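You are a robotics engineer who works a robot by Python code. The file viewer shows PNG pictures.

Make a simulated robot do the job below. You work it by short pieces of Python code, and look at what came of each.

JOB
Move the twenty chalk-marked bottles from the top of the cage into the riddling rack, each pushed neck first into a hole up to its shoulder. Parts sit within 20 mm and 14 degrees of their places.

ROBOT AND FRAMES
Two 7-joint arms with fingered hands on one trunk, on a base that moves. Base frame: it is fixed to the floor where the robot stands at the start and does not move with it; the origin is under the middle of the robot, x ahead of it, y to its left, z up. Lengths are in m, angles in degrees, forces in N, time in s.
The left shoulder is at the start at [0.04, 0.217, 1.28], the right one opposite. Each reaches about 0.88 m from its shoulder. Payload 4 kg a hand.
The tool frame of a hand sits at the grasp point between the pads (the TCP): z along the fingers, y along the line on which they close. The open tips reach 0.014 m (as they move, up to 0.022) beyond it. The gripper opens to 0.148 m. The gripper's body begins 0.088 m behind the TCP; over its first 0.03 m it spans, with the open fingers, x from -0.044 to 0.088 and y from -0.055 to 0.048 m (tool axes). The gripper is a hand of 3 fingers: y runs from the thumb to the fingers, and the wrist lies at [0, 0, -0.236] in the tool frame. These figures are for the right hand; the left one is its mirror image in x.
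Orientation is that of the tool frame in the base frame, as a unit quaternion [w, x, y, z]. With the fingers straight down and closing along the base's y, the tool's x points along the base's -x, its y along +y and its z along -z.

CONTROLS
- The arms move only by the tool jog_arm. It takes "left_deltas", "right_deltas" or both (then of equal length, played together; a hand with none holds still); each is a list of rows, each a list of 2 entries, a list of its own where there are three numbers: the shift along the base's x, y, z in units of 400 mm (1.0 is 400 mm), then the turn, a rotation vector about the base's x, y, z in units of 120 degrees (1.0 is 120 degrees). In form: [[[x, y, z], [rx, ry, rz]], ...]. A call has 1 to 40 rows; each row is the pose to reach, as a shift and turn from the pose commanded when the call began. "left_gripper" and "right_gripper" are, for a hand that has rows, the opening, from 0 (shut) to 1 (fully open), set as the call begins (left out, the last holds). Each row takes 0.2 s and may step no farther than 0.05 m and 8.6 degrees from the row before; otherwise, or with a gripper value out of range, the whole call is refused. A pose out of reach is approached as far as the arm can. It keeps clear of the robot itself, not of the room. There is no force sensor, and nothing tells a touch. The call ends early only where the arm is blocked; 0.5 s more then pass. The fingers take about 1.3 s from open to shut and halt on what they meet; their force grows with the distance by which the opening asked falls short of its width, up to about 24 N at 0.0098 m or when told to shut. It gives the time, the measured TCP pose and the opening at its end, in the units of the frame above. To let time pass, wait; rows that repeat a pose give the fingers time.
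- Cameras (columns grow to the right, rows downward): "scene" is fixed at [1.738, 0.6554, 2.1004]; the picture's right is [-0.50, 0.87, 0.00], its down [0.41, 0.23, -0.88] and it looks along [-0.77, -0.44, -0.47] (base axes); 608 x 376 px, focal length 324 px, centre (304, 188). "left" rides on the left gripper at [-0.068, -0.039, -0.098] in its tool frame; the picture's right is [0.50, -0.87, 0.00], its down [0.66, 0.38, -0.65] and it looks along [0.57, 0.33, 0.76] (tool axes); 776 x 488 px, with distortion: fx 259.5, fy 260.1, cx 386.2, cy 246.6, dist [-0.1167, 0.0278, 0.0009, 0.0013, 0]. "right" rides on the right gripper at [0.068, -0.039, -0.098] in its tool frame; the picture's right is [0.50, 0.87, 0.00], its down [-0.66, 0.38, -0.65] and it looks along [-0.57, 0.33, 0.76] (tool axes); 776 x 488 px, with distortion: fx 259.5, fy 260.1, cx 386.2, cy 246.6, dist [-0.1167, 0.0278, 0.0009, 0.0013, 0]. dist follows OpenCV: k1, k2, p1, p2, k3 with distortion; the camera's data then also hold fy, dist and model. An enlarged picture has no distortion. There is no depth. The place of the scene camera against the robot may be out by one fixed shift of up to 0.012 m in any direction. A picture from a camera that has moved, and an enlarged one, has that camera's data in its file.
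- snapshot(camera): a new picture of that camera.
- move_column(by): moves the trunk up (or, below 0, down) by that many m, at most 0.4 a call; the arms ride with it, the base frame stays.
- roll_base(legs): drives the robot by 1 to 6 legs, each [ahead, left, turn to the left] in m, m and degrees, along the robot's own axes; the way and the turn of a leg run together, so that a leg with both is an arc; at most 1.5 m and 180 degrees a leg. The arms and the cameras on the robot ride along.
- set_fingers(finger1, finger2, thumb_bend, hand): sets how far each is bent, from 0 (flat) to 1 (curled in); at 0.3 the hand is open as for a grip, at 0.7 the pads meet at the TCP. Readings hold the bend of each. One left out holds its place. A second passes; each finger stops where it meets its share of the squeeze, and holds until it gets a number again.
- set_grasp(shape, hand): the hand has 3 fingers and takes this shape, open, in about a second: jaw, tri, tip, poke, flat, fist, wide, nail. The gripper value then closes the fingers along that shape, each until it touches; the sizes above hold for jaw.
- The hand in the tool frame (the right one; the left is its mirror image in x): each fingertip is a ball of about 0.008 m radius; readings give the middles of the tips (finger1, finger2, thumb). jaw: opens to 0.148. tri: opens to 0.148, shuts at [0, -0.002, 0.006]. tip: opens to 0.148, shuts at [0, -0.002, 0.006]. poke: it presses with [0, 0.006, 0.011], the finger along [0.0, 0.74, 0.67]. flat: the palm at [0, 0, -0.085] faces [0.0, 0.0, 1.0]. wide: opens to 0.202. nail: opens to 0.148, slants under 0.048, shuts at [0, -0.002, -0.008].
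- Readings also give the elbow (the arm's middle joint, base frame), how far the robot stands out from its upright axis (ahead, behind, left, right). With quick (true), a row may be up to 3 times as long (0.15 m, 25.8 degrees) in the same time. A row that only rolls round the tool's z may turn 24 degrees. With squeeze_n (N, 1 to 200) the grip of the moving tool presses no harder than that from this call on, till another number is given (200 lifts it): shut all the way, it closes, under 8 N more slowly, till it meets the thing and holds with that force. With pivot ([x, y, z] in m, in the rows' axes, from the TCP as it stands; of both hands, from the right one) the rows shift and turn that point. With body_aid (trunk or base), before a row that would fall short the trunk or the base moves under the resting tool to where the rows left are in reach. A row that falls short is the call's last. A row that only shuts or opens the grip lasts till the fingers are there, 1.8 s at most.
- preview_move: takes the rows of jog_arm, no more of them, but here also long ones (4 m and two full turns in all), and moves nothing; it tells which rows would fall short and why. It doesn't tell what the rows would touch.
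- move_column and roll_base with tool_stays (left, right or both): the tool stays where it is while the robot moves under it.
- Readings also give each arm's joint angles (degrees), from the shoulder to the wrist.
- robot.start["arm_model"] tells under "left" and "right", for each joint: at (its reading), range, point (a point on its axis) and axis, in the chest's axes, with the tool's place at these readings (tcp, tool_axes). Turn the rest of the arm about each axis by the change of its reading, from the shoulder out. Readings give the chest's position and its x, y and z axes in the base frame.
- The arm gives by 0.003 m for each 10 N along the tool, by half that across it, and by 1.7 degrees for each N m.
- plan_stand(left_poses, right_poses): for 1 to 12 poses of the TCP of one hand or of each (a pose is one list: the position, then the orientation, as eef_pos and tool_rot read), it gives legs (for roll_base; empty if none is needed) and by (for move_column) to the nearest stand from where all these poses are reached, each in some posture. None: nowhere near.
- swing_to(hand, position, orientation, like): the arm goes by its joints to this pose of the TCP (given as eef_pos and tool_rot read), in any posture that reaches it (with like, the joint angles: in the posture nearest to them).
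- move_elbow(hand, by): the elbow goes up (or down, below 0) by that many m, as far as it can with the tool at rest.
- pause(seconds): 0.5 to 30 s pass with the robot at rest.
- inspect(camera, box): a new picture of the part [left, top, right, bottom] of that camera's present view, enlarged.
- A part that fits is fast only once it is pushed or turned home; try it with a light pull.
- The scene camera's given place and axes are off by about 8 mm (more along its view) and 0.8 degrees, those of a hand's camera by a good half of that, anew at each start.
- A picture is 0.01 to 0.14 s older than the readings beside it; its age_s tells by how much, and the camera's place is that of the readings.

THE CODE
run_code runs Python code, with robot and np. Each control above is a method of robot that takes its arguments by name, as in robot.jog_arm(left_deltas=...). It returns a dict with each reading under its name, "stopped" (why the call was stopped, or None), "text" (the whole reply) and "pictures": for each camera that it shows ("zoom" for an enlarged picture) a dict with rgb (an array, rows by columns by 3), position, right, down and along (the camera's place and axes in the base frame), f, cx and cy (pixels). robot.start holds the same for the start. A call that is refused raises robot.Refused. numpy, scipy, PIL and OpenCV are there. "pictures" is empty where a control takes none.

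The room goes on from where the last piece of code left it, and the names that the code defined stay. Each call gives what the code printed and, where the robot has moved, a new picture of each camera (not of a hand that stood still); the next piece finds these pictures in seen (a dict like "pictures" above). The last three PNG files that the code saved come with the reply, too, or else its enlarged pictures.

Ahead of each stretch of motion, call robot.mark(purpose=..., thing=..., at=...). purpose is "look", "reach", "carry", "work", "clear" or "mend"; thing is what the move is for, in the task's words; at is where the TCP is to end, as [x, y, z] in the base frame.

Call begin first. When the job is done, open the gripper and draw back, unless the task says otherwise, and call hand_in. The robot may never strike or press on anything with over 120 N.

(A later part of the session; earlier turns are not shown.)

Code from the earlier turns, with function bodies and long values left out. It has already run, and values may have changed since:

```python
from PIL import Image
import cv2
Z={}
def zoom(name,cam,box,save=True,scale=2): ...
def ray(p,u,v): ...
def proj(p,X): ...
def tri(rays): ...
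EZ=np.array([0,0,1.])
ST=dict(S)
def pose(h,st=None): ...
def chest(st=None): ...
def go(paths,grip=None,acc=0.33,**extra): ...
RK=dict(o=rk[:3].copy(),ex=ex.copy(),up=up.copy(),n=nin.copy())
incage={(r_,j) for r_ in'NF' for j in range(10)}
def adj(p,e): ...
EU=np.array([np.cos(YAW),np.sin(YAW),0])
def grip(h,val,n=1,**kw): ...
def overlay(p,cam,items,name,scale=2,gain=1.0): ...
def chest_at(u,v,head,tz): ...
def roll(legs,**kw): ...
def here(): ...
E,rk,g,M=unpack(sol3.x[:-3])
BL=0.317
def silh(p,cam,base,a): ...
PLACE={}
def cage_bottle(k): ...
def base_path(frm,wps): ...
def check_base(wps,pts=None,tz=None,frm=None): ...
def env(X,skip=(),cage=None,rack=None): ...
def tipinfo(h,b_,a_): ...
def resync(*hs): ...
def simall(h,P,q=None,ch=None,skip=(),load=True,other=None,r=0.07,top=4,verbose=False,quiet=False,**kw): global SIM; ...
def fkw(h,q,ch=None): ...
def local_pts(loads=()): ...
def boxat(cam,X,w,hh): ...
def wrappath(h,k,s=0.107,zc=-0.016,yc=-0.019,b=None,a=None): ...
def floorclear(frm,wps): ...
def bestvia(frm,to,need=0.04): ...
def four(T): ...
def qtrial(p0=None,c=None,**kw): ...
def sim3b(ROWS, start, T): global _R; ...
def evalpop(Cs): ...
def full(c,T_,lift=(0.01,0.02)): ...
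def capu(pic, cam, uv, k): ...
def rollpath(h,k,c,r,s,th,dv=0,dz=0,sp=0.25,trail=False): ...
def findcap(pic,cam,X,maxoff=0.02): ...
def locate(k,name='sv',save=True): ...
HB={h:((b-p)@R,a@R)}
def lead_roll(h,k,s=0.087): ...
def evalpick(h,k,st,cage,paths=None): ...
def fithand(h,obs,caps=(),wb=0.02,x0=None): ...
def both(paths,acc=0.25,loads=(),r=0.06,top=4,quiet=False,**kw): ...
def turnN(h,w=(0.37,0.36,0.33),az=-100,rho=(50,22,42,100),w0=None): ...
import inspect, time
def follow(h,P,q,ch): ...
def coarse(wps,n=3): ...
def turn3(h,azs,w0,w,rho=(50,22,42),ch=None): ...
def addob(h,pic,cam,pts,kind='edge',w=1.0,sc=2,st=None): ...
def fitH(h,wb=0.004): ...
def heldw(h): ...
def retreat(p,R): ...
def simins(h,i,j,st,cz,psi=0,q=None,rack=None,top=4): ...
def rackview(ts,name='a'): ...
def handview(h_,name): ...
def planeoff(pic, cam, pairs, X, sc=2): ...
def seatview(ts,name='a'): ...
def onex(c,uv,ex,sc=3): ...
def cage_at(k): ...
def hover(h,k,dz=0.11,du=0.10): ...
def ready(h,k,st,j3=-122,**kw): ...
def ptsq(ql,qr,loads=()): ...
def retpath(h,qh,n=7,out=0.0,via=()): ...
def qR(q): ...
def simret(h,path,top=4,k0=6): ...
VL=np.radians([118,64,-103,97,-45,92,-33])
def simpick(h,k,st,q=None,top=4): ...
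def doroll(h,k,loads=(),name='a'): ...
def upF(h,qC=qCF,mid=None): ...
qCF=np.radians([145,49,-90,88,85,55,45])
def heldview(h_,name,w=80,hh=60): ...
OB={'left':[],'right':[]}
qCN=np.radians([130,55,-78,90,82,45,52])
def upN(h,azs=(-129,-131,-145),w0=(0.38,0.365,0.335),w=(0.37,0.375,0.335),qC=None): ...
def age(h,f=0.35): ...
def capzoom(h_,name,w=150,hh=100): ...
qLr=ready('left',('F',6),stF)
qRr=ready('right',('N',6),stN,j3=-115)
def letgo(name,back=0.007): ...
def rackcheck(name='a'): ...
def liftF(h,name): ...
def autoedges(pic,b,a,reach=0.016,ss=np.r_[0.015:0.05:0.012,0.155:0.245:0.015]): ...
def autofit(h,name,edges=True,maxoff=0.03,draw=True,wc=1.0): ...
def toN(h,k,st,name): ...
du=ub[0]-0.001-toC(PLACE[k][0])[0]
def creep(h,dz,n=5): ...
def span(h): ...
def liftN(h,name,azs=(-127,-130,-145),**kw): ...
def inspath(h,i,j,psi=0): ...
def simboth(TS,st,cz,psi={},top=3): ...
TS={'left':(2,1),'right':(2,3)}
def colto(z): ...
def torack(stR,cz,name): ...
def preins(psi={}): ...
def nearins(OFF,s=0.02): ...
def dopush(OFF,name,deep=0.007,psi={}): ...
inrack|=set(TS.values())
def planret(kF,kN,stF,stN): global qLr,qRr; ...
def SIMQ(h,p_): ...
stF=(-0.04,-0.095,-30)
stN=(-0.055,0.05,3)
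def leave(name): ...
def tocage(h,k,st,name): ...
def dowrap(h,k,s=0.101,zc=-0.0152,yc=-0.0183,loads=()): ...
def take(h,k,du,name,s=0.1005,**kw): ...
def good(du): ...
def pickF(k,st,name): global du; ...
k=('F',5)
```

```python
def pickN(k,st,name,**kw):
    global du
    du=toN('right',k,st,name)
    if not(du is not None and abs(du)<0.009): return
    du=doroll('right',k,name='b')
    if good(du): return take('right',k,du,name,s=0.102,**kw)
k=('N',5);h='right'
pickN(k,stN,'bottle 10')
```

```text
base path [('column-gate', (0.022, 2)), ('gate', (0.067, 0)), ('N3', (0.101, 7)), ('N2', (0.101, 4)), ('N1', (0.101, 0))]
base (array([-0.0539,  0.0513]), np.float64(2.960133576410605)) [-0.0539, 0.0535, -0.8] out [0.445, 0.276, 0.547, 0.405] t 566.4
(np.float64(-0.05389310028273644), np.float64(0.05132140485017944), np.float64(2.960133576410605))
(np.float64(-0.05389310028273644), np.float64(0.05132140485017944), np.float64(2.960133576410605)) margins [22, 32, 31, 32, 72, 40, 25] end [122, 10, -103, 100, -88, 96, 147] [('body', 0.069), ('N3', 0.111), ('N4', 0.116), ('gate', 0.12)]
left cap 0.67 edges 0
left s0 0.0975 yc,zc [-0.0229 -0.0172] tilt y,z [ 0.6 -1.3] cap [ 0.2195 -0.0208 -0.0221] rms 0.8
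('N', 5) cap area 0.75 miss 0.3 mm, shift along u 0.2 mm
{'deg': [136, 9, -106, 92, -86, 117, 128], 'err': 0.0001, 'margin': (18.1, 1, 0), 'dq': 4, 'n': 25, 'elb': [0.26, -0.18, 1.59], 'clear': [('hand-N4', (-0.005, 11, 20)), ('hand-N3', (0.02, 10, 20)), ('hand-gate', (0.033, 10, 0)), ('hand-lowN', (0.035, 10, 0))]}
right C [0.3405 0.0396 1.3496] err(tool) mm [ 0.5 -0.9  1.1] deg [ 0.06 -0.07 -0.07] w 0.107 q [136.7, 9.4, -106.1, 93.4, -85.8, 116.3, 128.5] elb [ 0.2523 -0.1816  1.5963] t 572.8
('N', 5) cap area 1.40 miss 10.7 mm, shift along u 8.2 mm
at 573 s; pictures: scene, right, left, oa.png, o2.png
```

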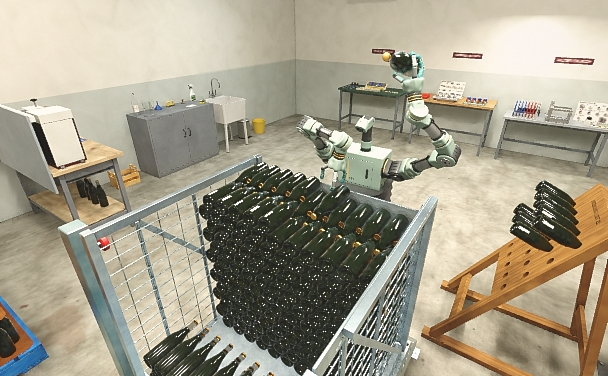

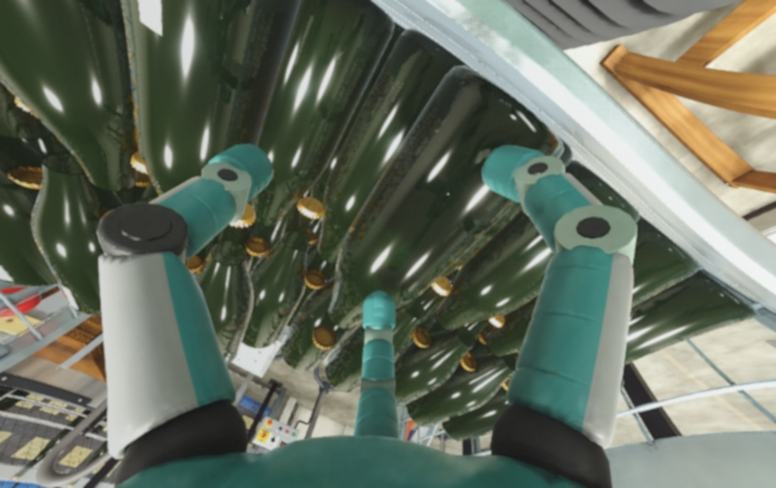

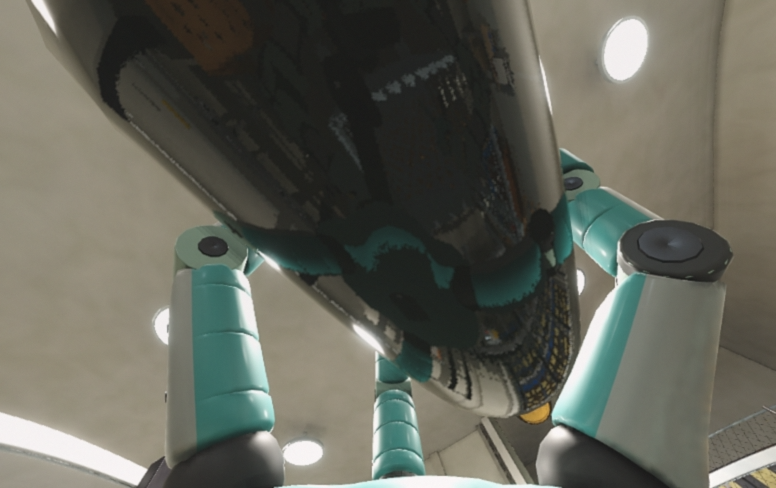

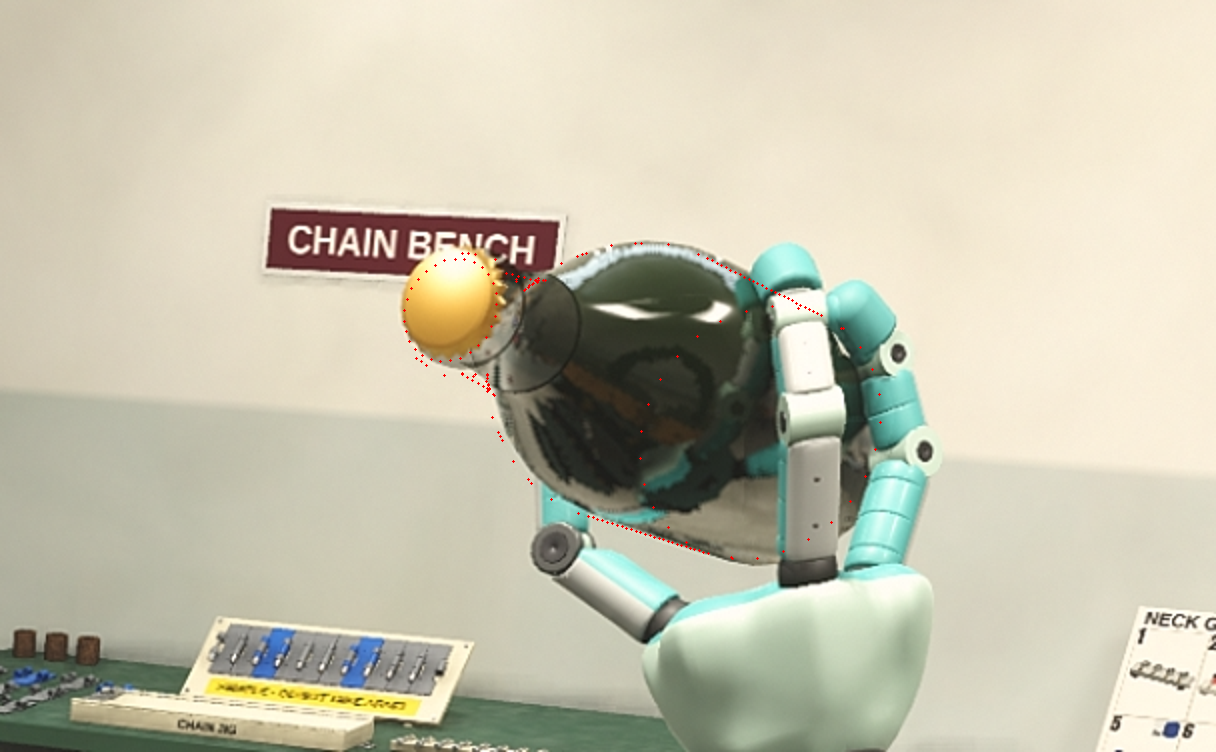

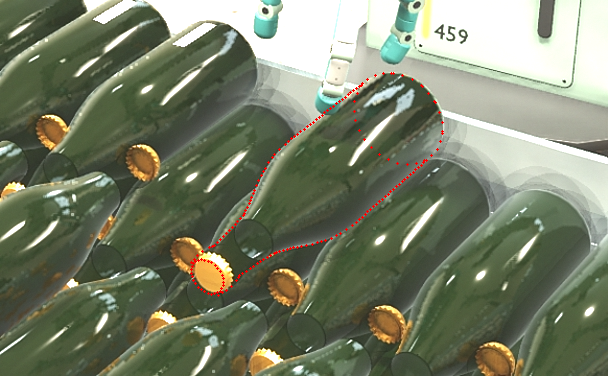

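```python
im=Z['b']['rgb'];print(im[274,212],im[252,185],im[287,287])
def locateN(k,name):
    pic=Z[name];b,a=cage_bottle(k);c=adj(pic,E['S']);X=b+a*(BL-0.003);g=proj(c,X)[0];im=pic['rgb'].astype(float);px=c['f']/((X-c['position'])@c['along'])
    sub=im[int(g[1])-6:int(g[1])+7,int(g[0])-6:int(g[0])+7];ref=np.median(sub[...,1])
    m=((im[...,1]>0.85*ref)&(im[...,0]>1.15*im[...,1])&(im[...,2]<0.6*im[...,0])).astype(np.uint8);m=cv2.morphologyEx(m,cv2.MORPH_OPEN,np.ones((5,5),np.uint8))
    N_,lab,st_,ce=cv2.connectedComponentsWithStats(m)
    if N_<2: return None
    i=1+np.argmin(np.hypot(*(ce[1:]-g).T));o,d=ray(c,*ce[i]);Y,e=tri([(o,d),(b,a)]);global LOC;LOC=(st_[i,4]/(np.pi*(0.0155*px)**2),2000*e[0]);du=(Y-X)@EU
    print(k,'face',np.round(ce[i],1),'area %.2f miss %.1f du %.1f'%(*LOC,1000*du));return du
du=locateN(k,'b');print(capu(Z['b'],'S',(212,274),k))
```

```text
[164 119  50] [109  74  36] [107  72  34]
('N', 5) face [211.4 274.6] area 0.69 miss 0.6 du 4.3
[0.2573 0.0715 1.2671]
at 573 s; pictures: none, as the robot has not moved
```

```python
def pickN(k,st,name,**kw):
    global du
    du=toN('right',k,st,name)
    if not(du is not None and abs(du)<0.012): return
    doroll('right',k,name='b');du=locateN(k,'b')
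    if good(du): return take('right',k,du,name,s=0.102,**kw)
take('right',k,du,'bottle 10',s=0.102)
```

```text
{'deg': [121, 11, -102, 99, -89, 96, 146], 'err': 0.0, 'margin': (25.6, 7, 9), 'dq': 3, 'n': 10, 'elb': [0.31, -0.18, 1.52], 'clear': [('hand-N5', (0.001, 9, 23)), ('hand-lowN', (0.002, 9, 0)), ('hand-gate', (0.032, 9, 0)), ('hand-lowF', (0.044, 9, 10))]}
right C [0.359  0.0893 1.2535] err(tool) mm [ 1.1 -1.4 -1.1] deg [ 0.07  0.27 -0.16] w 0.1432 q [121.8, 10.9, -101.7, 99.9, -89.0, 96.5, 147.0] elb [ 0.3077 -0.1895  1.5231] t 575.8
right C [0.3593 0.0901 1.253 ] err(tool) mm [ 0.8 -0.6 -0.6] deg [ 0.07  0.27 -0.16] w 0.1 q [121.8, 10.8, -101.6, 99.9, -89.0, 96.5, 147.0] elb [ 0.3109 -0.1875  1.5219] t 578.1
  tips [[0.0453, 0.0269, 0.0058], [-0.045, 0.0266, 0.006], [-0.0006, -0.0729, 0.0047]] [0.46, 0.46, 0.38]
s 0.056 r 0.0498 dir [-0.    0.92 -0.4 ] [-0.    0.92  0.4 ]
s 0.147 r 0.0499 dir [-0.    0.91 -0.41] [-0.    0.91  0.41]
s 0.102 r 0.0573 dir [-0.   -0.94 -0.33] [-0.   -0.94  0.33]
[-0.0002 -0.0188 -0.0143]
0.002 0.0835 [[0.0299, 0.0274, 0.0035], [-0.031, 0.0287, 0.0037], [-0.0001, -0.0654, 0.0043]] [0.53, 0.53, 0.43] [0.3605 0.0882 1.2534] 579.8
right C [0.3608 0.0884 1.2751] err(tool) mm [ 1.3 -2.3 -0.7] deg [-0.28  0.06 -0.05] w 0.083 q [123.9, 11.0, -100.8, 98.2, -87.6, 98.7, 144.6] elb [ 0.303  -0.1875  1.5339] t 581.8
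span 0.09135
{'deg': [134, 56, -84, 90, 83, 48, 52], 'err': 0.0, 'margin': (22.9, 6, 16), 'dq': 10, 'n': 37, 'elb': [0.18, -0.44, 1.5], 'clear': [('bot-gate', (0.0, 0, 0)), ('bot-lowN', (0.022, 0, 0)), ('hand-lowN', (0.034, 0, 10)), ('bot-lowF', (0.053, 0, 3)), ('hand-gate', (0.058, 0, 1))]}
   thumb 0.54 fingers -0.00 axial -0.00..0.90
right C [ 0.3055 -0.2198  1.912 ] err(tool) mm [-0.8  2.5  0.5] deg [ 0.19 -0.05 -0.2 ] w 0.0765 q [133.2, 55.3, -82.0, 90.1, 82.4, 46.4, 52.2] elb [ 0.1727 -0.4423  1.5017] t 590.1
[[0.0161, 0.022, 0.0], [-0.0163, 0.0223, -0.0002], [0.0007, -0.0633, 0.0034]]
right cap 0.93 edges 0
right s0 0.1015 yc,zc [-0.0191 -0.0181] tilt y,z [-0.3 -4.7] cap [-0.2148 -0.0203 -0.0358] rms 0.1
at 590 s; pictures: scene, right, left, oa.png
```

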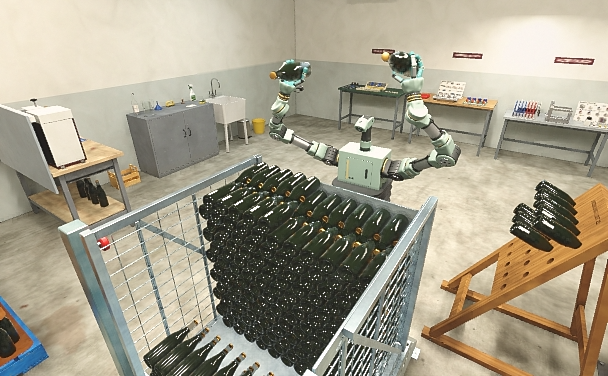

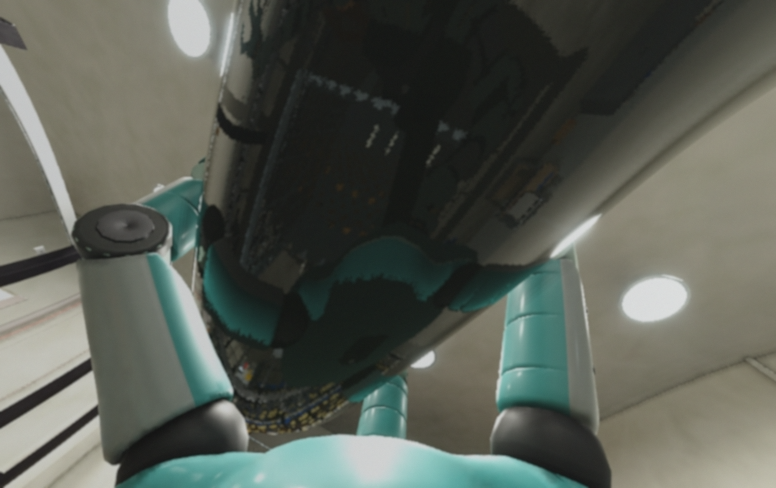

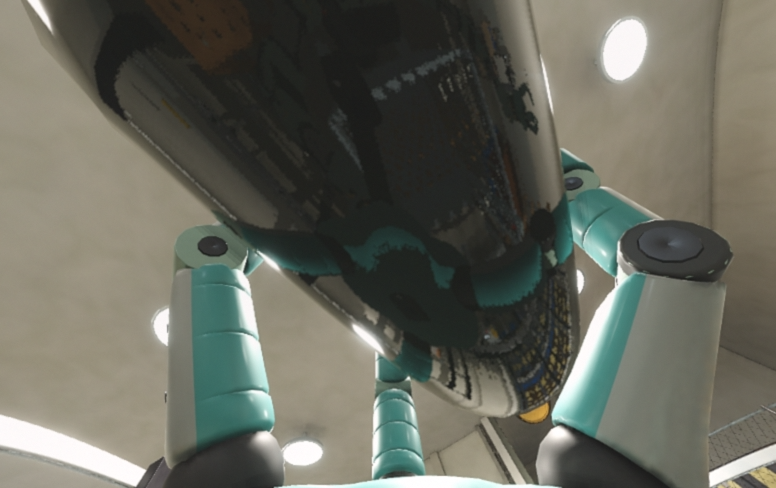

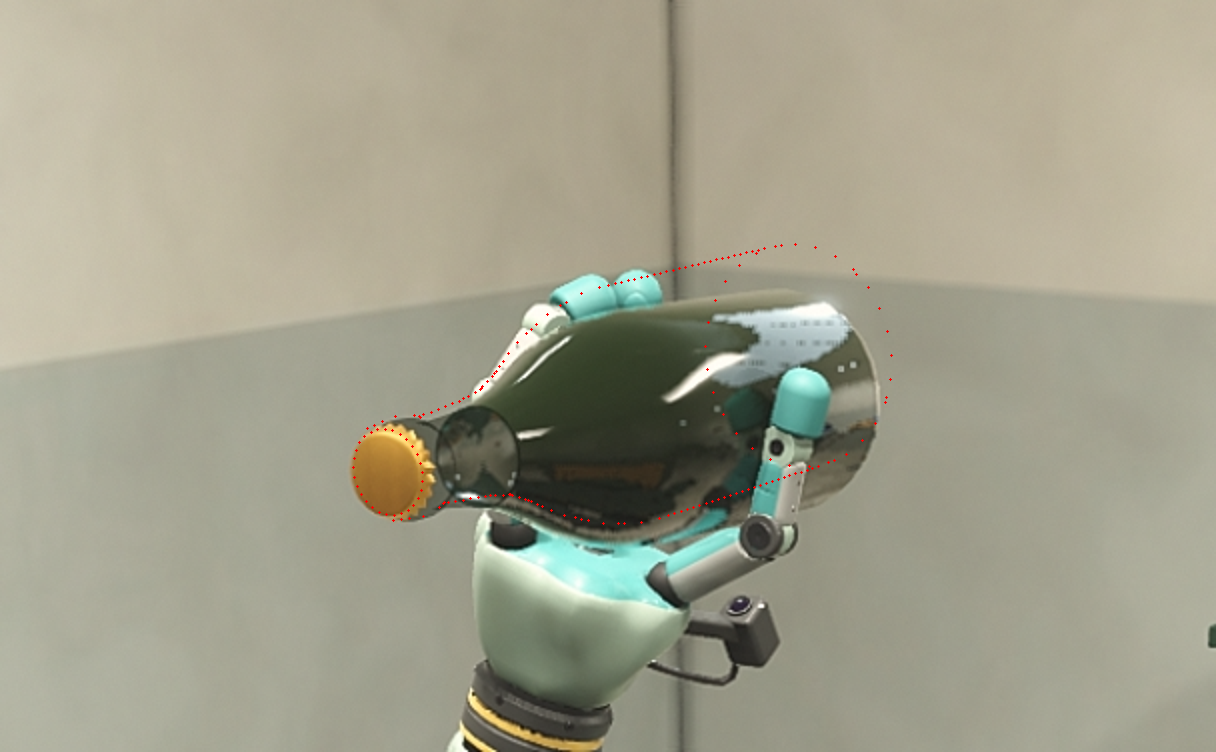

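```python
addob('right',Z['a'],'S',[(680,298),(780,289),(850,322),(880,400),(830,500),(600,541),(680,535),(520,354)],w=0.7)
addob('right',seen['right'],'R',[(237,0),(208,150),(776,68),(602,213),(440,350)],w=0.25,sc=1);fitH('right')
overlay(Z['a'],'S',[(silh(Z['a'],'S',*heldw('right')),(255,0,0))],'oa',gain=1.0,scale=2)
TS={'left':(2,0),'right':(2,4)}
for st,cz in[((-0.5,0.30,90),0.935),((-0.5,0.285,90),0.87)]: simboth(TS,st,cz)
via=bestvia(here(),(-0.5,0.30,90));print(np.round(via,2));check_base(via,local_pts(tuple(TS)));check_base([(-0.5,0.3,90)],local_pts(tuple(TS)))
```

```text
right s0 0.1035 yc,zc [-0.0187 -0.0305] tilt y,z [-0.2 -1.4] cap [-0.2135 -0.0193 -0.0358] rms 0.6
(-0.5, 0.3, 90) 0.935 left err 0.0001 m (12.2, 4, 6) seat [78, 27, -103, 51, 70, 106, 34] [('hand-r21', 0.021), ('arm-board', 0.033), ('hand-board', 0.033)] [(0.032, 'bot-r30'), (0.041, 'bot-r21')]
(-0.5, 0.3, 90) 0.935 right err 0.0001 m (15.7, 4, 6) seat [78, 25, -99, 47, 69, 102, 36] [('hand-r23', 0.014), ('arm-board', 0.028), ('hand-board', 0.029)] [(0.013, 'bot-r34'), (0.045, 'bot-r23')]
(-0.5, 0.285, 90) 0.87 left err 0.0001 m (18.9, 4, 6) seat [84, 27, -102, 51, 75, 98, 37] [('hand-r21', 0.021), ('arm-board', 0.033), ('hand-board', 0.033)] [(0.031, 'bot-r30'), (0.04, 'bot-r21')]
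(-0.5, 0.285, 90) 0.87 right err 0.0001 m (22.8, 4, 6) seat [84, 25, -98, 46, 74, 94, 40] [('hand-r23', 0.014), ('arm-board', 0.028), ('hand-board', 0.029)] [(0.018, 'bot-r34'), (0.045, 'bot-r23')]
[[-0.11  0.07 81.3 ]
 [-0.5   0.3  90.  ]]
base path [('column-gate', (0.045, 0)), ('N4', (0.047, 5)), ('gate', (0.048, 8)), ('outL', (0.066, 16)), ('N3', (0.069, 3))]
base path [('outL', (-0.032, 4)), ('footR', (-0.002, 7)), ('column-gate', (0.059, 0)), ('footL', (0.091, 11)), ('bar', (0.103, 9))]
at 590 s; pictures: oa.png
```

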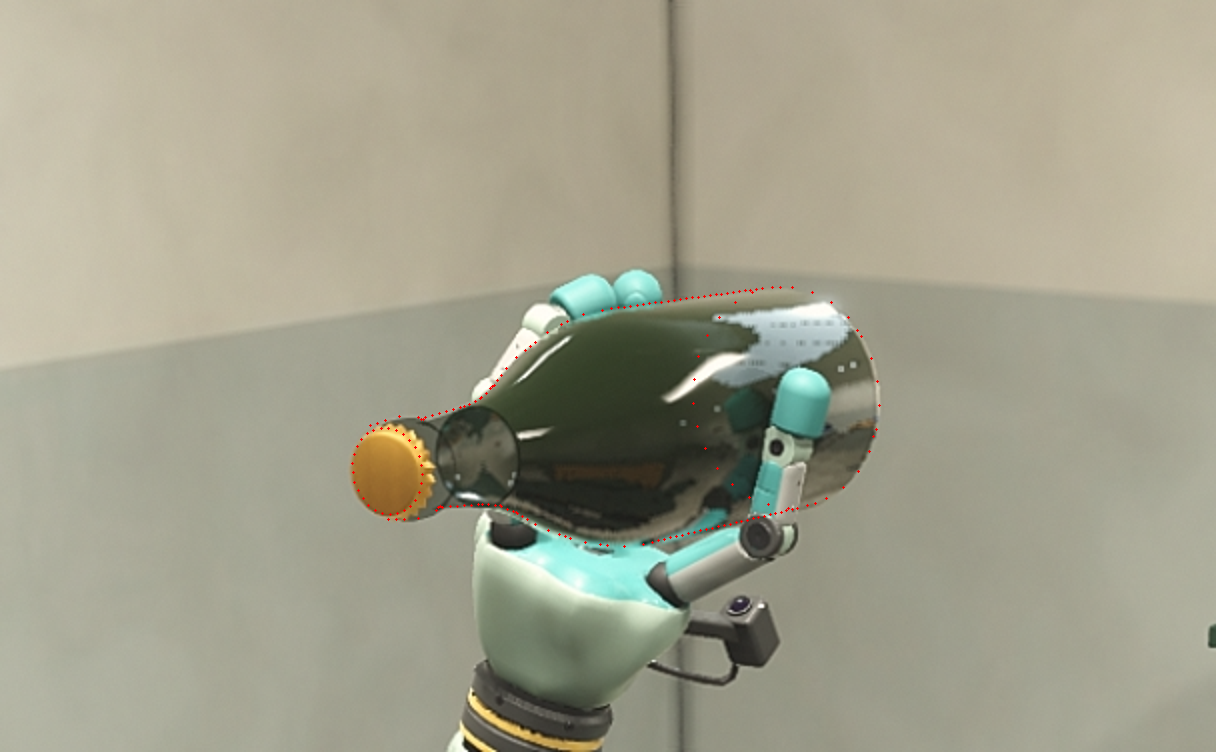

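```python
def bottle_pts(h,*a):
    b,ax=HB[h];return np.array([[*(b+ax*s),r] for s,r in((0.03,0.05),(0.08,0.044),(0.13,0.044),(0.17,0.042),(0.21,0.03),(0.25,0.02),(0.28,0.018),(0.305,0.018))])
def armclear(wps,pts,tz,frm=None):
    legs,out=base_path(frm or here(),wps);m=[]
    for u,v,hd in out[1::2]:
        if u<-0.4: continue
        ch=chest_at(u,v,hd,tz);m.append(min((d-pts[:,3]).min() for d in env(ch[0]+pts[:,:3]@ch[1].T,skip=('low','board'),rack=()).values()))
    return min(m+[1])
def route(to,pts,tz=0.053,need=0.042,arm=0.055):
    frm=here();C=[];c,L=floorclear(frm,[to])
    if c>=need: C.append((L-0.1,[to]))
    for u in np.arange(-0.56,-0.06,0.04):
        for v in np.arange(-0.2,0.26,0.04):
            for f in(0.15,0.3,0.45,0.6,0.75,0.9):
                w=[(u,v,frm[2]+(to[2]-frm[2])*f),to];c,L=floorclear(frm,w)
                if c>=need: C.append((L,w))
    C.sort(key=lambda x:x[0]);best=None
    for L,w in C[:80:2]:
        a=armclear(w,pts,tz)
        if a>=arm: return w
        if best is None or a>best[0]: best=(a,w)
    return best[1]
exec(inspect.getsource(torack).replace("bestvia(here(),stR)","route(stR,local_pts(tuple(TS)))"))
exec(inspect.getsource(tocage).replace("bestvia(here(),st)","route(st,local_pts())"))
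simboth(TS,(-0.5,0.295,90),0.935)
torack((-0.5,0.295,90),0.935,'bottles 9 and 10')
```

```text
(-0.5, 0.295, 90) 0.935 left err 0.0001 m (13.1, 4, 6) seat [78, 26, -103, 49, 70, 106, 35] [('hand-r21', 0.021), ('arm-board', 0.033), ('hand-board', 0.033)] [(0.031, 'bot-r30'), (0.038, 'bot-r21')]
(-0.5, 0.295, 90) 0.935 right err 0.0001 m (16.6, 4, 6) seat [78, 24, -99, 44, 69, 102, 38] [('hand-r23', 0.014), ('arm-board', 0.028), ('hand-board', 0.029)] [(0.028, 'bot-r34'), (0.044, 'bot-r23')]
[[-0.4, 0.24, 16.01], [-0.5, 0.3, 90.0]]
base path [('outL', (0.058, 5)), ('footR', (0.067, 16)), ('column-gate', (0.069, 0)), ('footL', (0.095, 23)), ('bar', (0.118, 21))]
base (array([-0.5074,  0.3009]), np.float64(90.00112036618184)) [-0.4865, 0.3339, 86.0] out [0.428, 0.276, 0.544, 0.573] t 596.1
trunk [-0.108, 0.398] t 601.8
trunk [-0.106, 0.399] t 602.5
(np.float64(-0.5093756424583918), np.float64(0.2988486869899215), np.float64(90.00094037320068))
right cap 0.17 edges 8
right s0 0.1022 yc,zc [-0.0188 -0.0308] tilt y,z [-0.1 -2. ] cap [-0.2147 -0.0193 -0.0383] rms 1.0
left cap 0.21 edges 14
left s0 0.0965 yc,zc [-0.0203 -0.0168] tilt y,z [-0.2 -1.8] cap [ 0.2204 -0.021  -0.0239] rms 0.9
at 602 s; pictures: scene, right, left, oa.png, ob.png
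```

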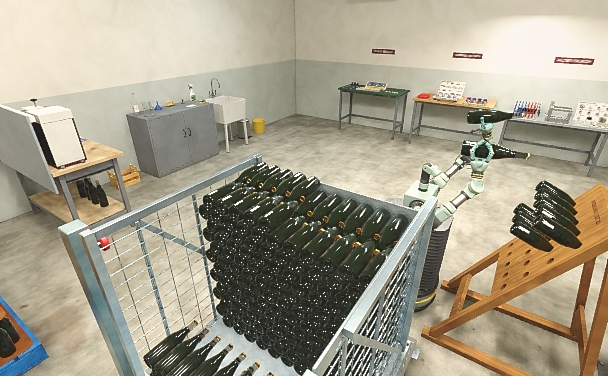

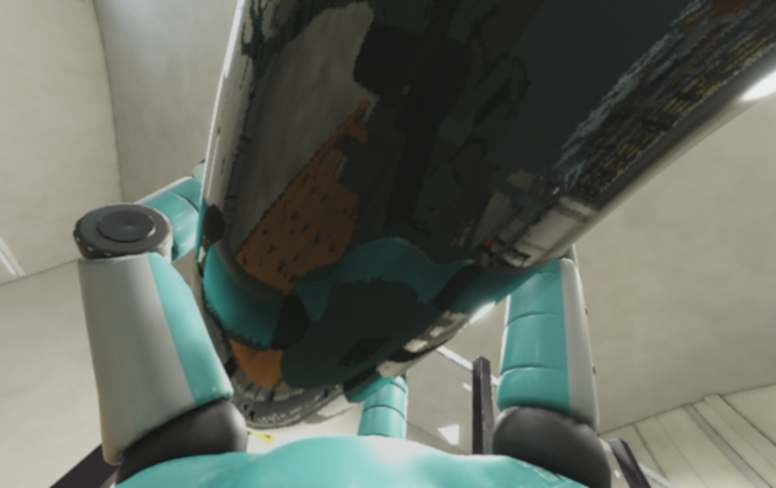

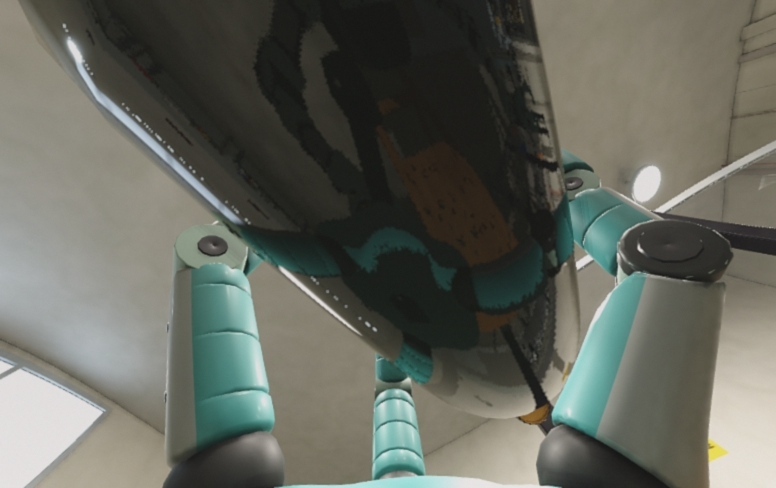

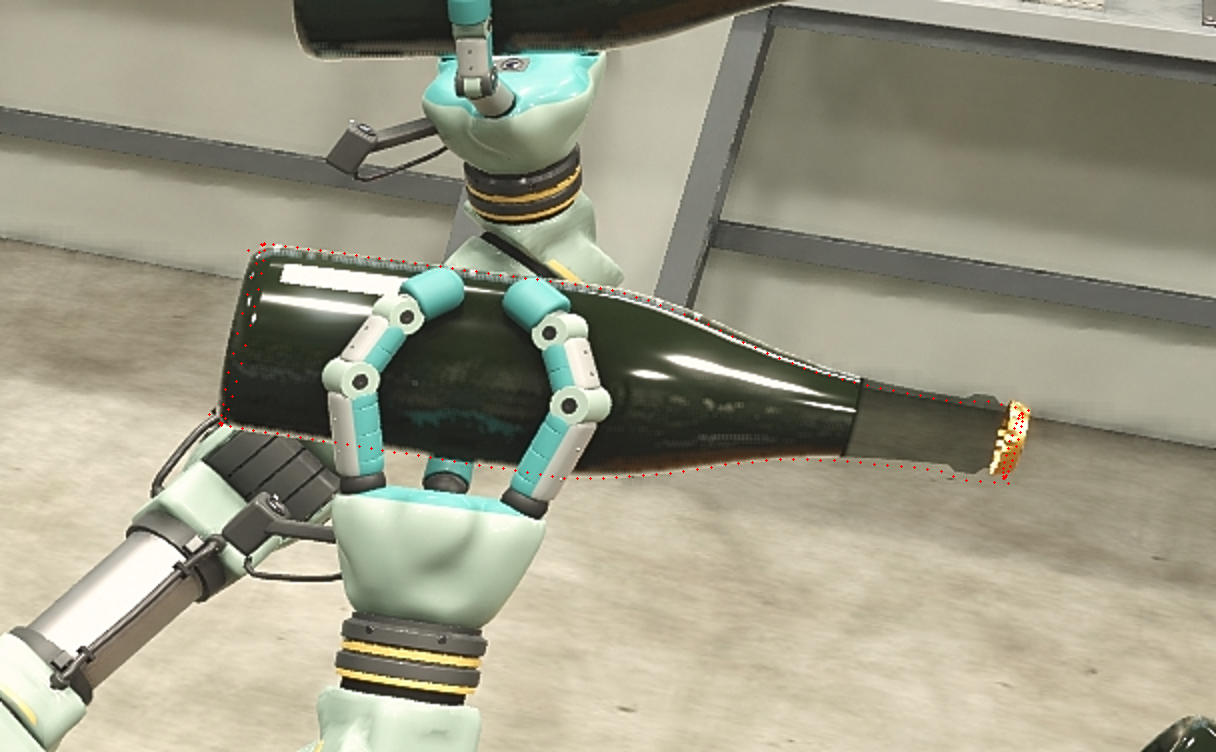

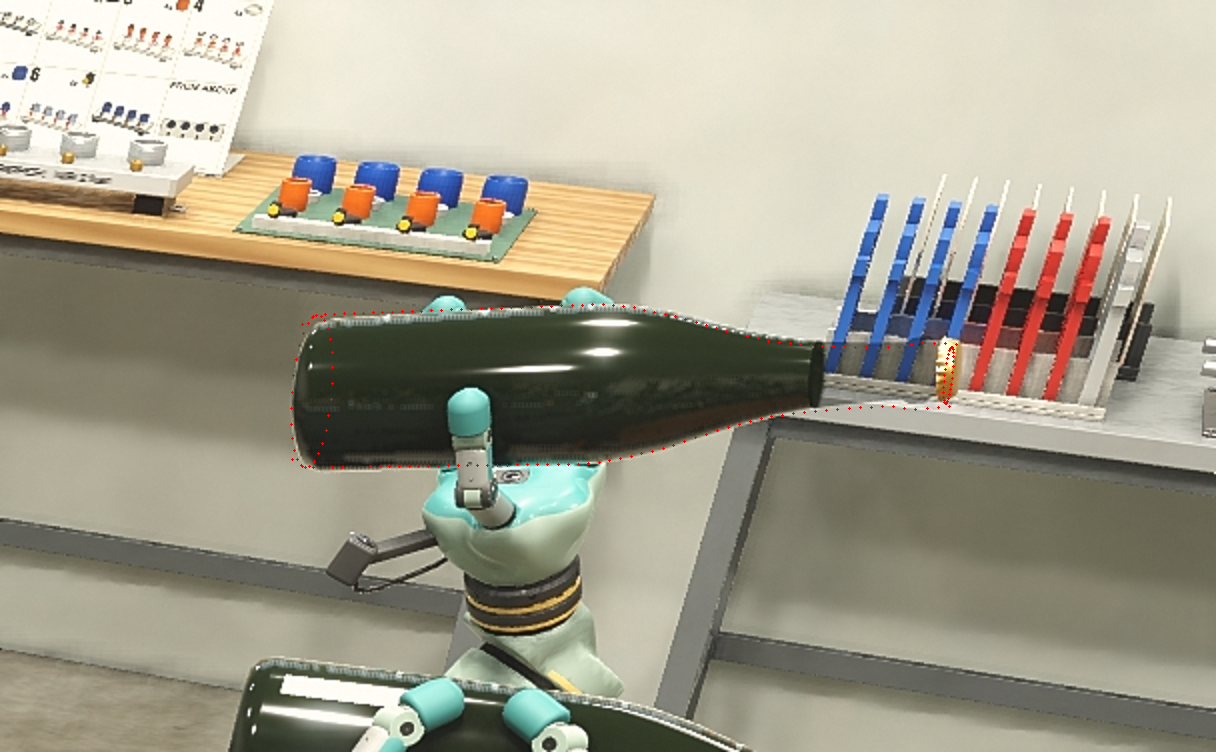

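```python
exec(inspect.getsource(colto).replace("    for x in","    if 0.4<abs(d)<0.415 and d<0: d=-0.4\n    for x in"))
OFF0={'left':(0.002,0.0018),'right':(0.0065,0.0025)}
exec(inspect.getsource(inspath).replace("off=(0.003,0.001)","off=OFF0[h]").replace("BL+0.035","BL+0.032"))
addob('right',Z['a'],'S',[(1018,440)],'cap');addob('left',Z['b'],'S',[(952,371)],'cap');fitH('right');fitH('left')
preins()
```

```text
right s0 0.1014 yc,zc [-0.0193 -0.0305] tilt y,z [-0.2 -1.5] cap [-0.2155 -0.02   -0.0362] rms 1.3
left s0 0.0958 yc,zc [-0.0186 -0.0178] tilt y,z [-0.3 -1.4] cap [ 0.2211 -0.0199 -0.0233] rms 1.0
{'deg': [84, 46, -99, 99, 72, 104, 5], 'err': 0.0, 'margin': (11.8, 4, 10), 'dq': 8, 'n': 21, 'elb': [-0.97, 0.61, 0.9], 'clear': [('bot-board', (0.026, 20, 7)), ('hand-r21', (0.028, 20, 25)), ('bot-r30', (0.028, 11, 7))]}
{'deg': [83, 48, -95, 95, 73, 99, 12], 'err': 0.0, 'margin': (16.1, 4, 10), 'dq': 8, 'n': 21, 'elb': [-0.04, 0.6, 0.9], 'clear': [('bot-board', (0.026, 20, 7)), ('bot-r34', (0.026, 10, 7)), ('hand-r23', (0.031, 20, 25))]}
left C [-0.7713  0.8972  1.0518] err(tool) mm [-2.8  4.  -0.2] deg [ 0.18  0.03 -0.05] w 0.077 q [84.3, 47.4, -98.5, 100.8, 72.3, 103.6, 4.3] elb [-0.9761  0.6058  0.9038] t 608.0
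right C [-0.2261  0.9084  1.06  ] err(tool) mm [ 2.1 -1.2 -1. ] deg [0.06 0.04 0.08] w 0.0763 q [82.8, 49.0, -94.0, 98.0, 73.7, 97.9, 10.5] elb [-0.0349  0.5955  0.9027] t 608.0
cap vs hole mm (right, up, in) [ -1.9   0.2 -34.8] axis deg [0. 2.]
cap vs hole mm (right, up, in) [  5.    0.4 -34. ] axis deg [-0.1  2. ]
at 608 s; pictures: scene, right, left, oa.png, ob.png, oc.png
```

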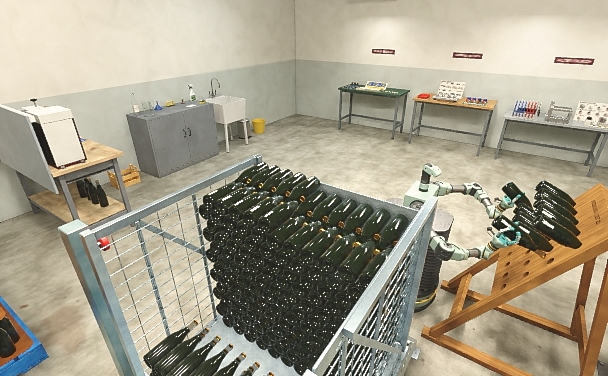

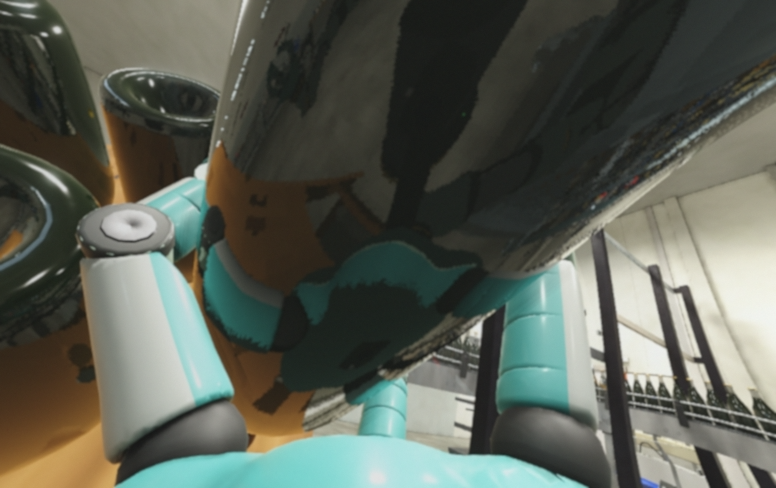

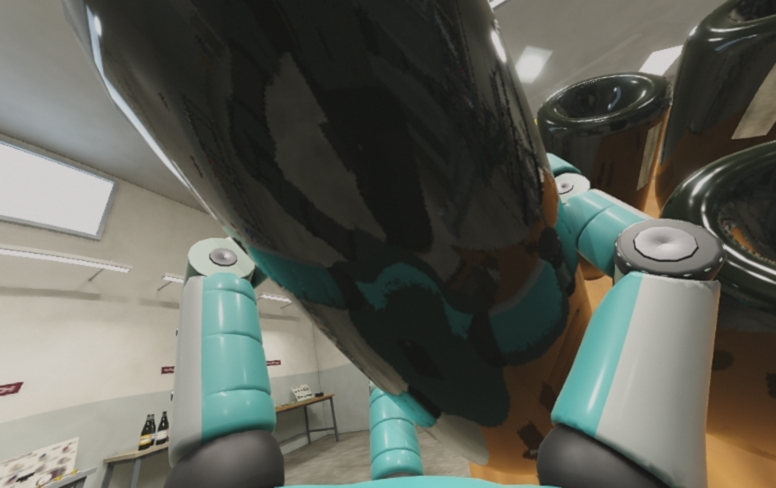

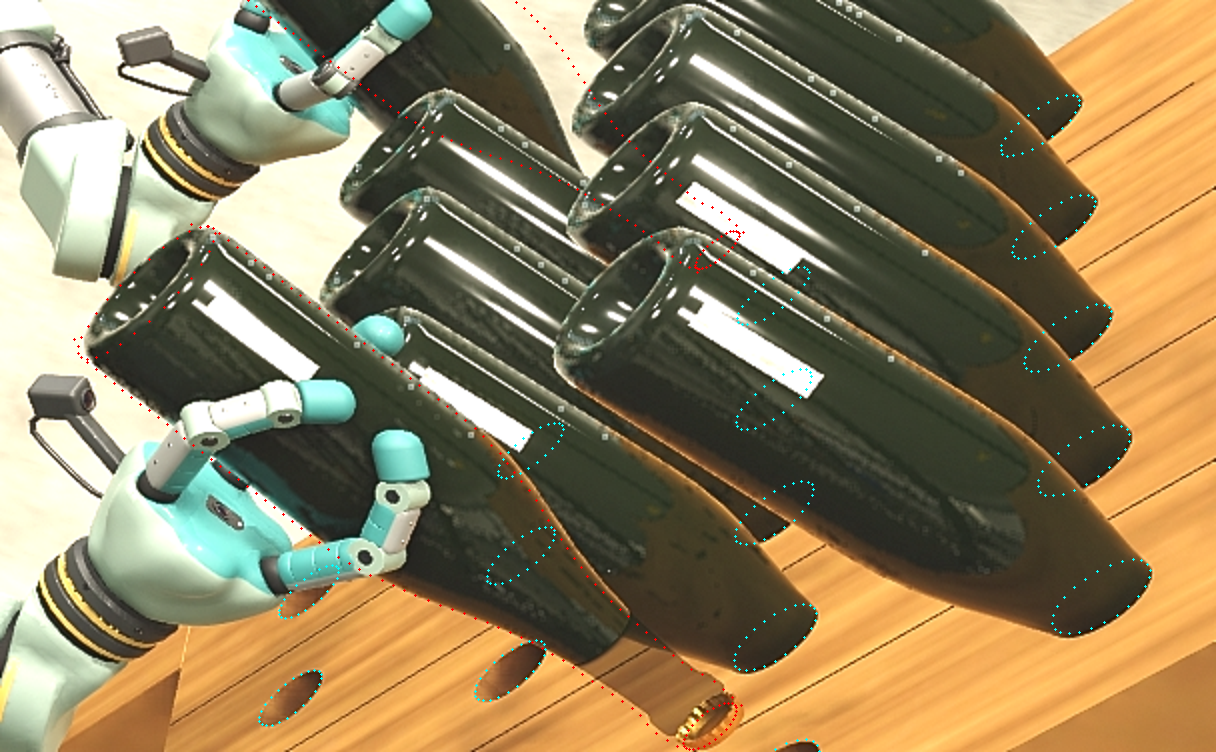

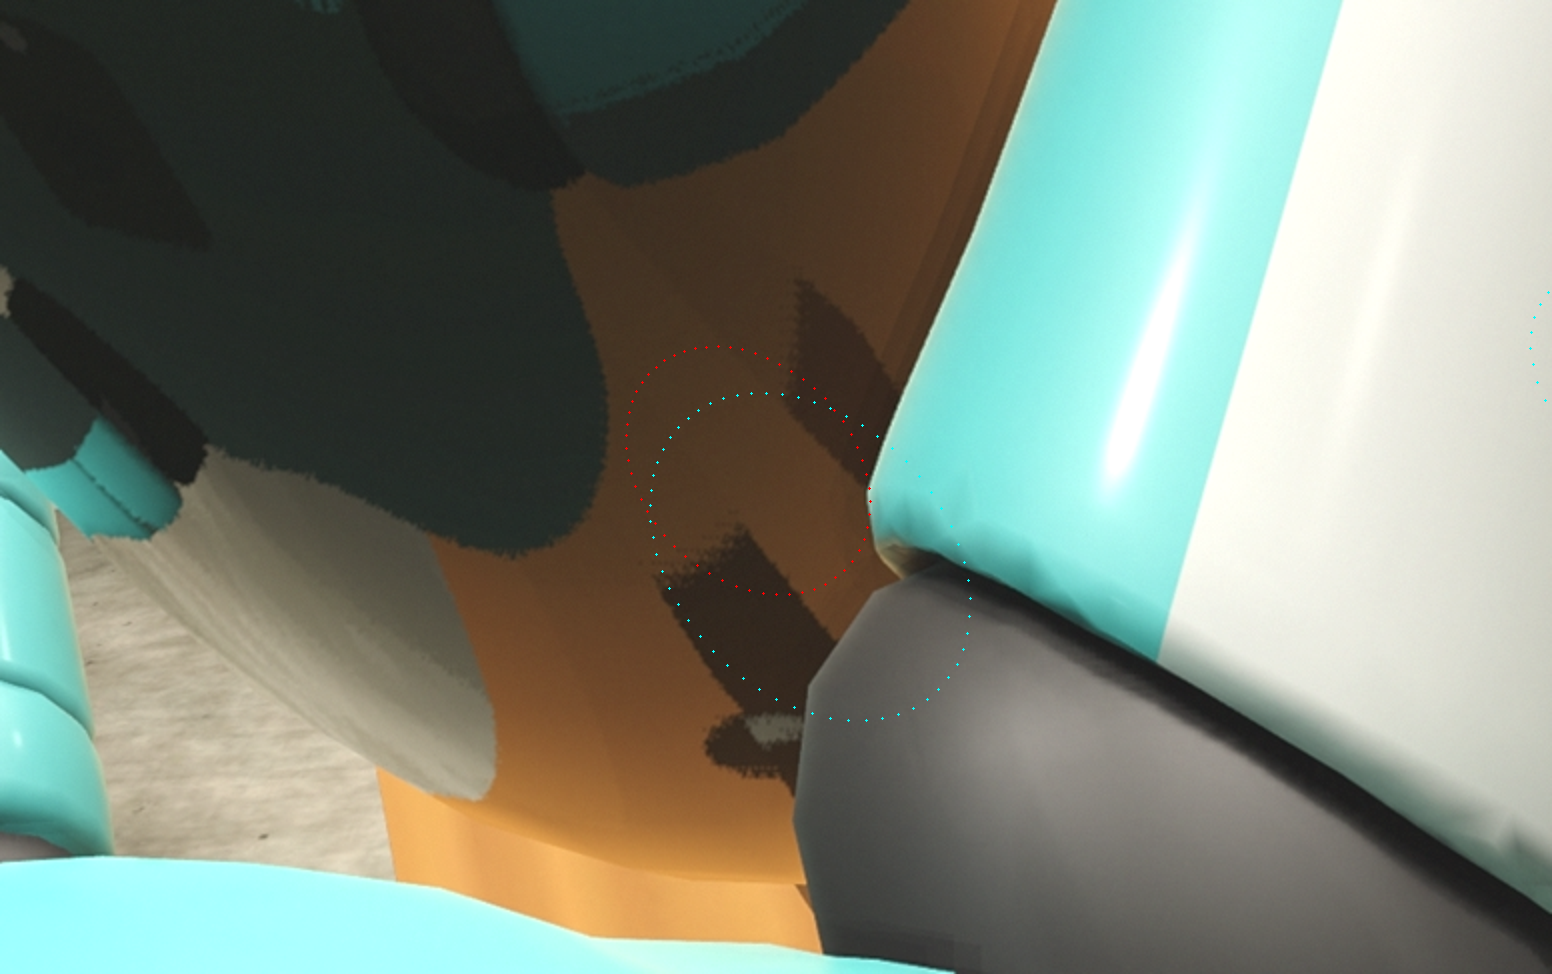

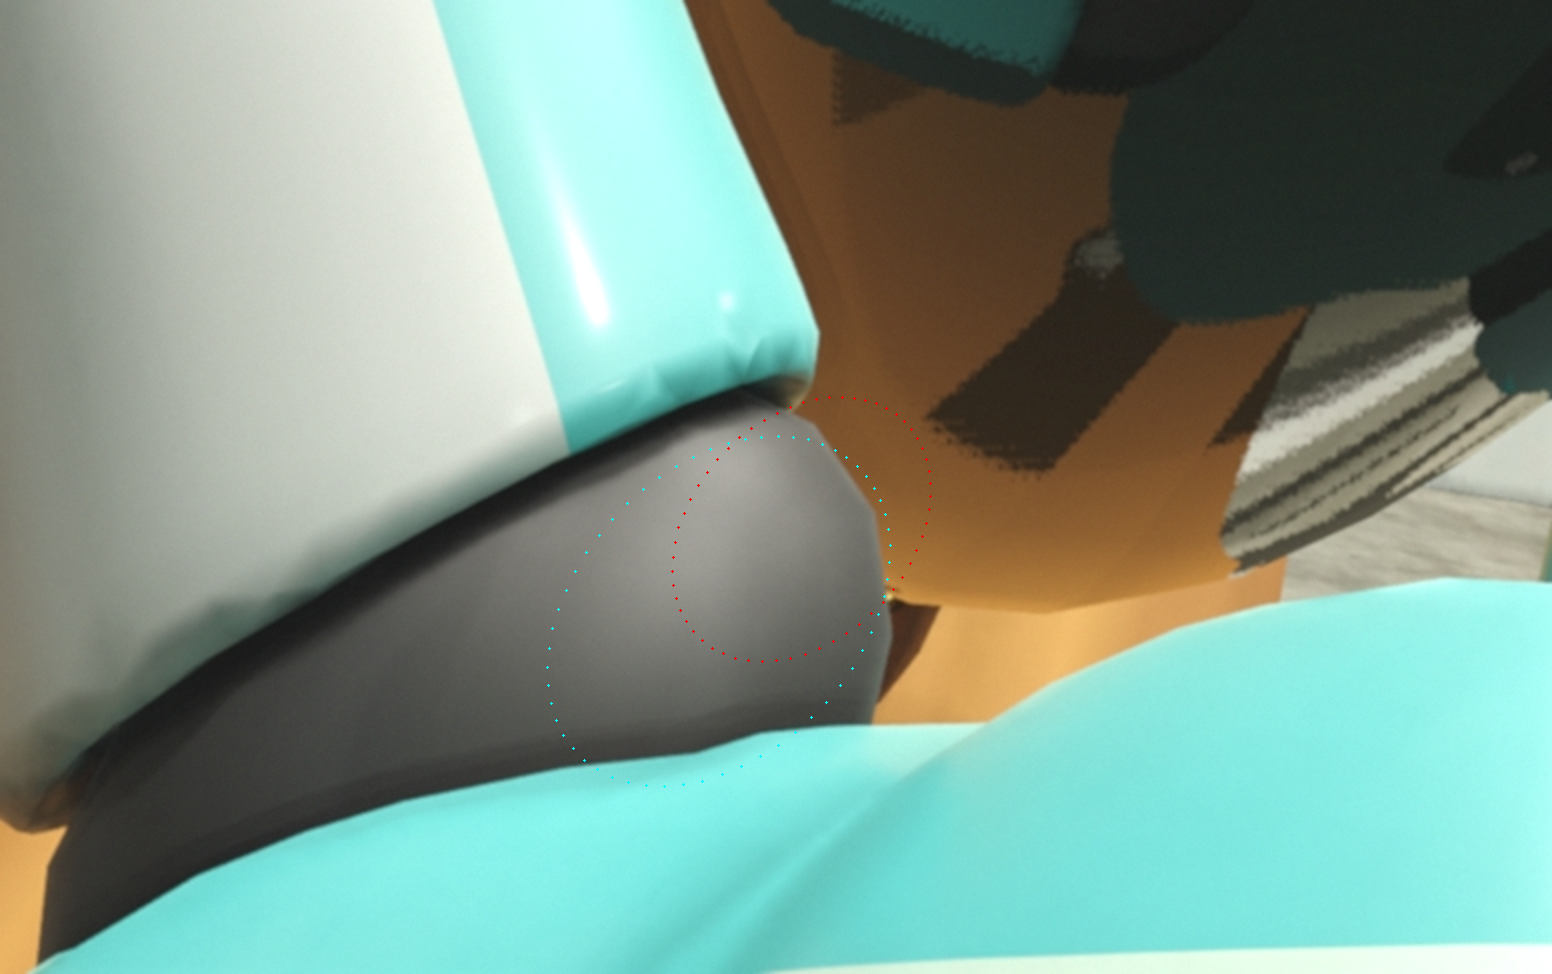

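```python
p,R=pose('left');zoom('e','scene',boxat('scene',p+0.02*RK['n'],80,52),save=False)
overlay(Z['e'],'S',[(silh(Z['e'],'S',*heldw('left')),(255,0,0))],'oa',gain=1.2,scale=2)
pc=robot.snapshot(camera='left')['pictures']['left'];Z['f']=pc;im=Image.fromarray(np.clip(255*(pc['rgb']/255.)**0.7,0,255).astype(np.uint8)).resize((1552,976),Image.BICUBIC);im.save('ob.png')
print(ST['left_fingertips'],HB['left'])
```

```text
e {'position': array([1.738 , 0.6554, 2.1004]), 'right': array([-0.4956,  0.8685,  0.    ]), 'down': array([ 0.4051,  0.2311, -0.8846]), 'along': array([-0.7683, -0.4384, -0.4664]), 'f': 2339.3, 'cx': -1265.1, 'cy': 144.6, 'age_s': 0.046} (376, 608, 3)
[[-0.0175, 0.0275, 0.0009], [0.0216, 0.0208, 0.0021], [0.0012, -0.0629, 0.0037]] (array([-0.0958, -0.0181, -0.0154]), array([ 0.9997, -0.0056, -0.0247]))
at 608 s; pictures: oa.png, ob.png
```

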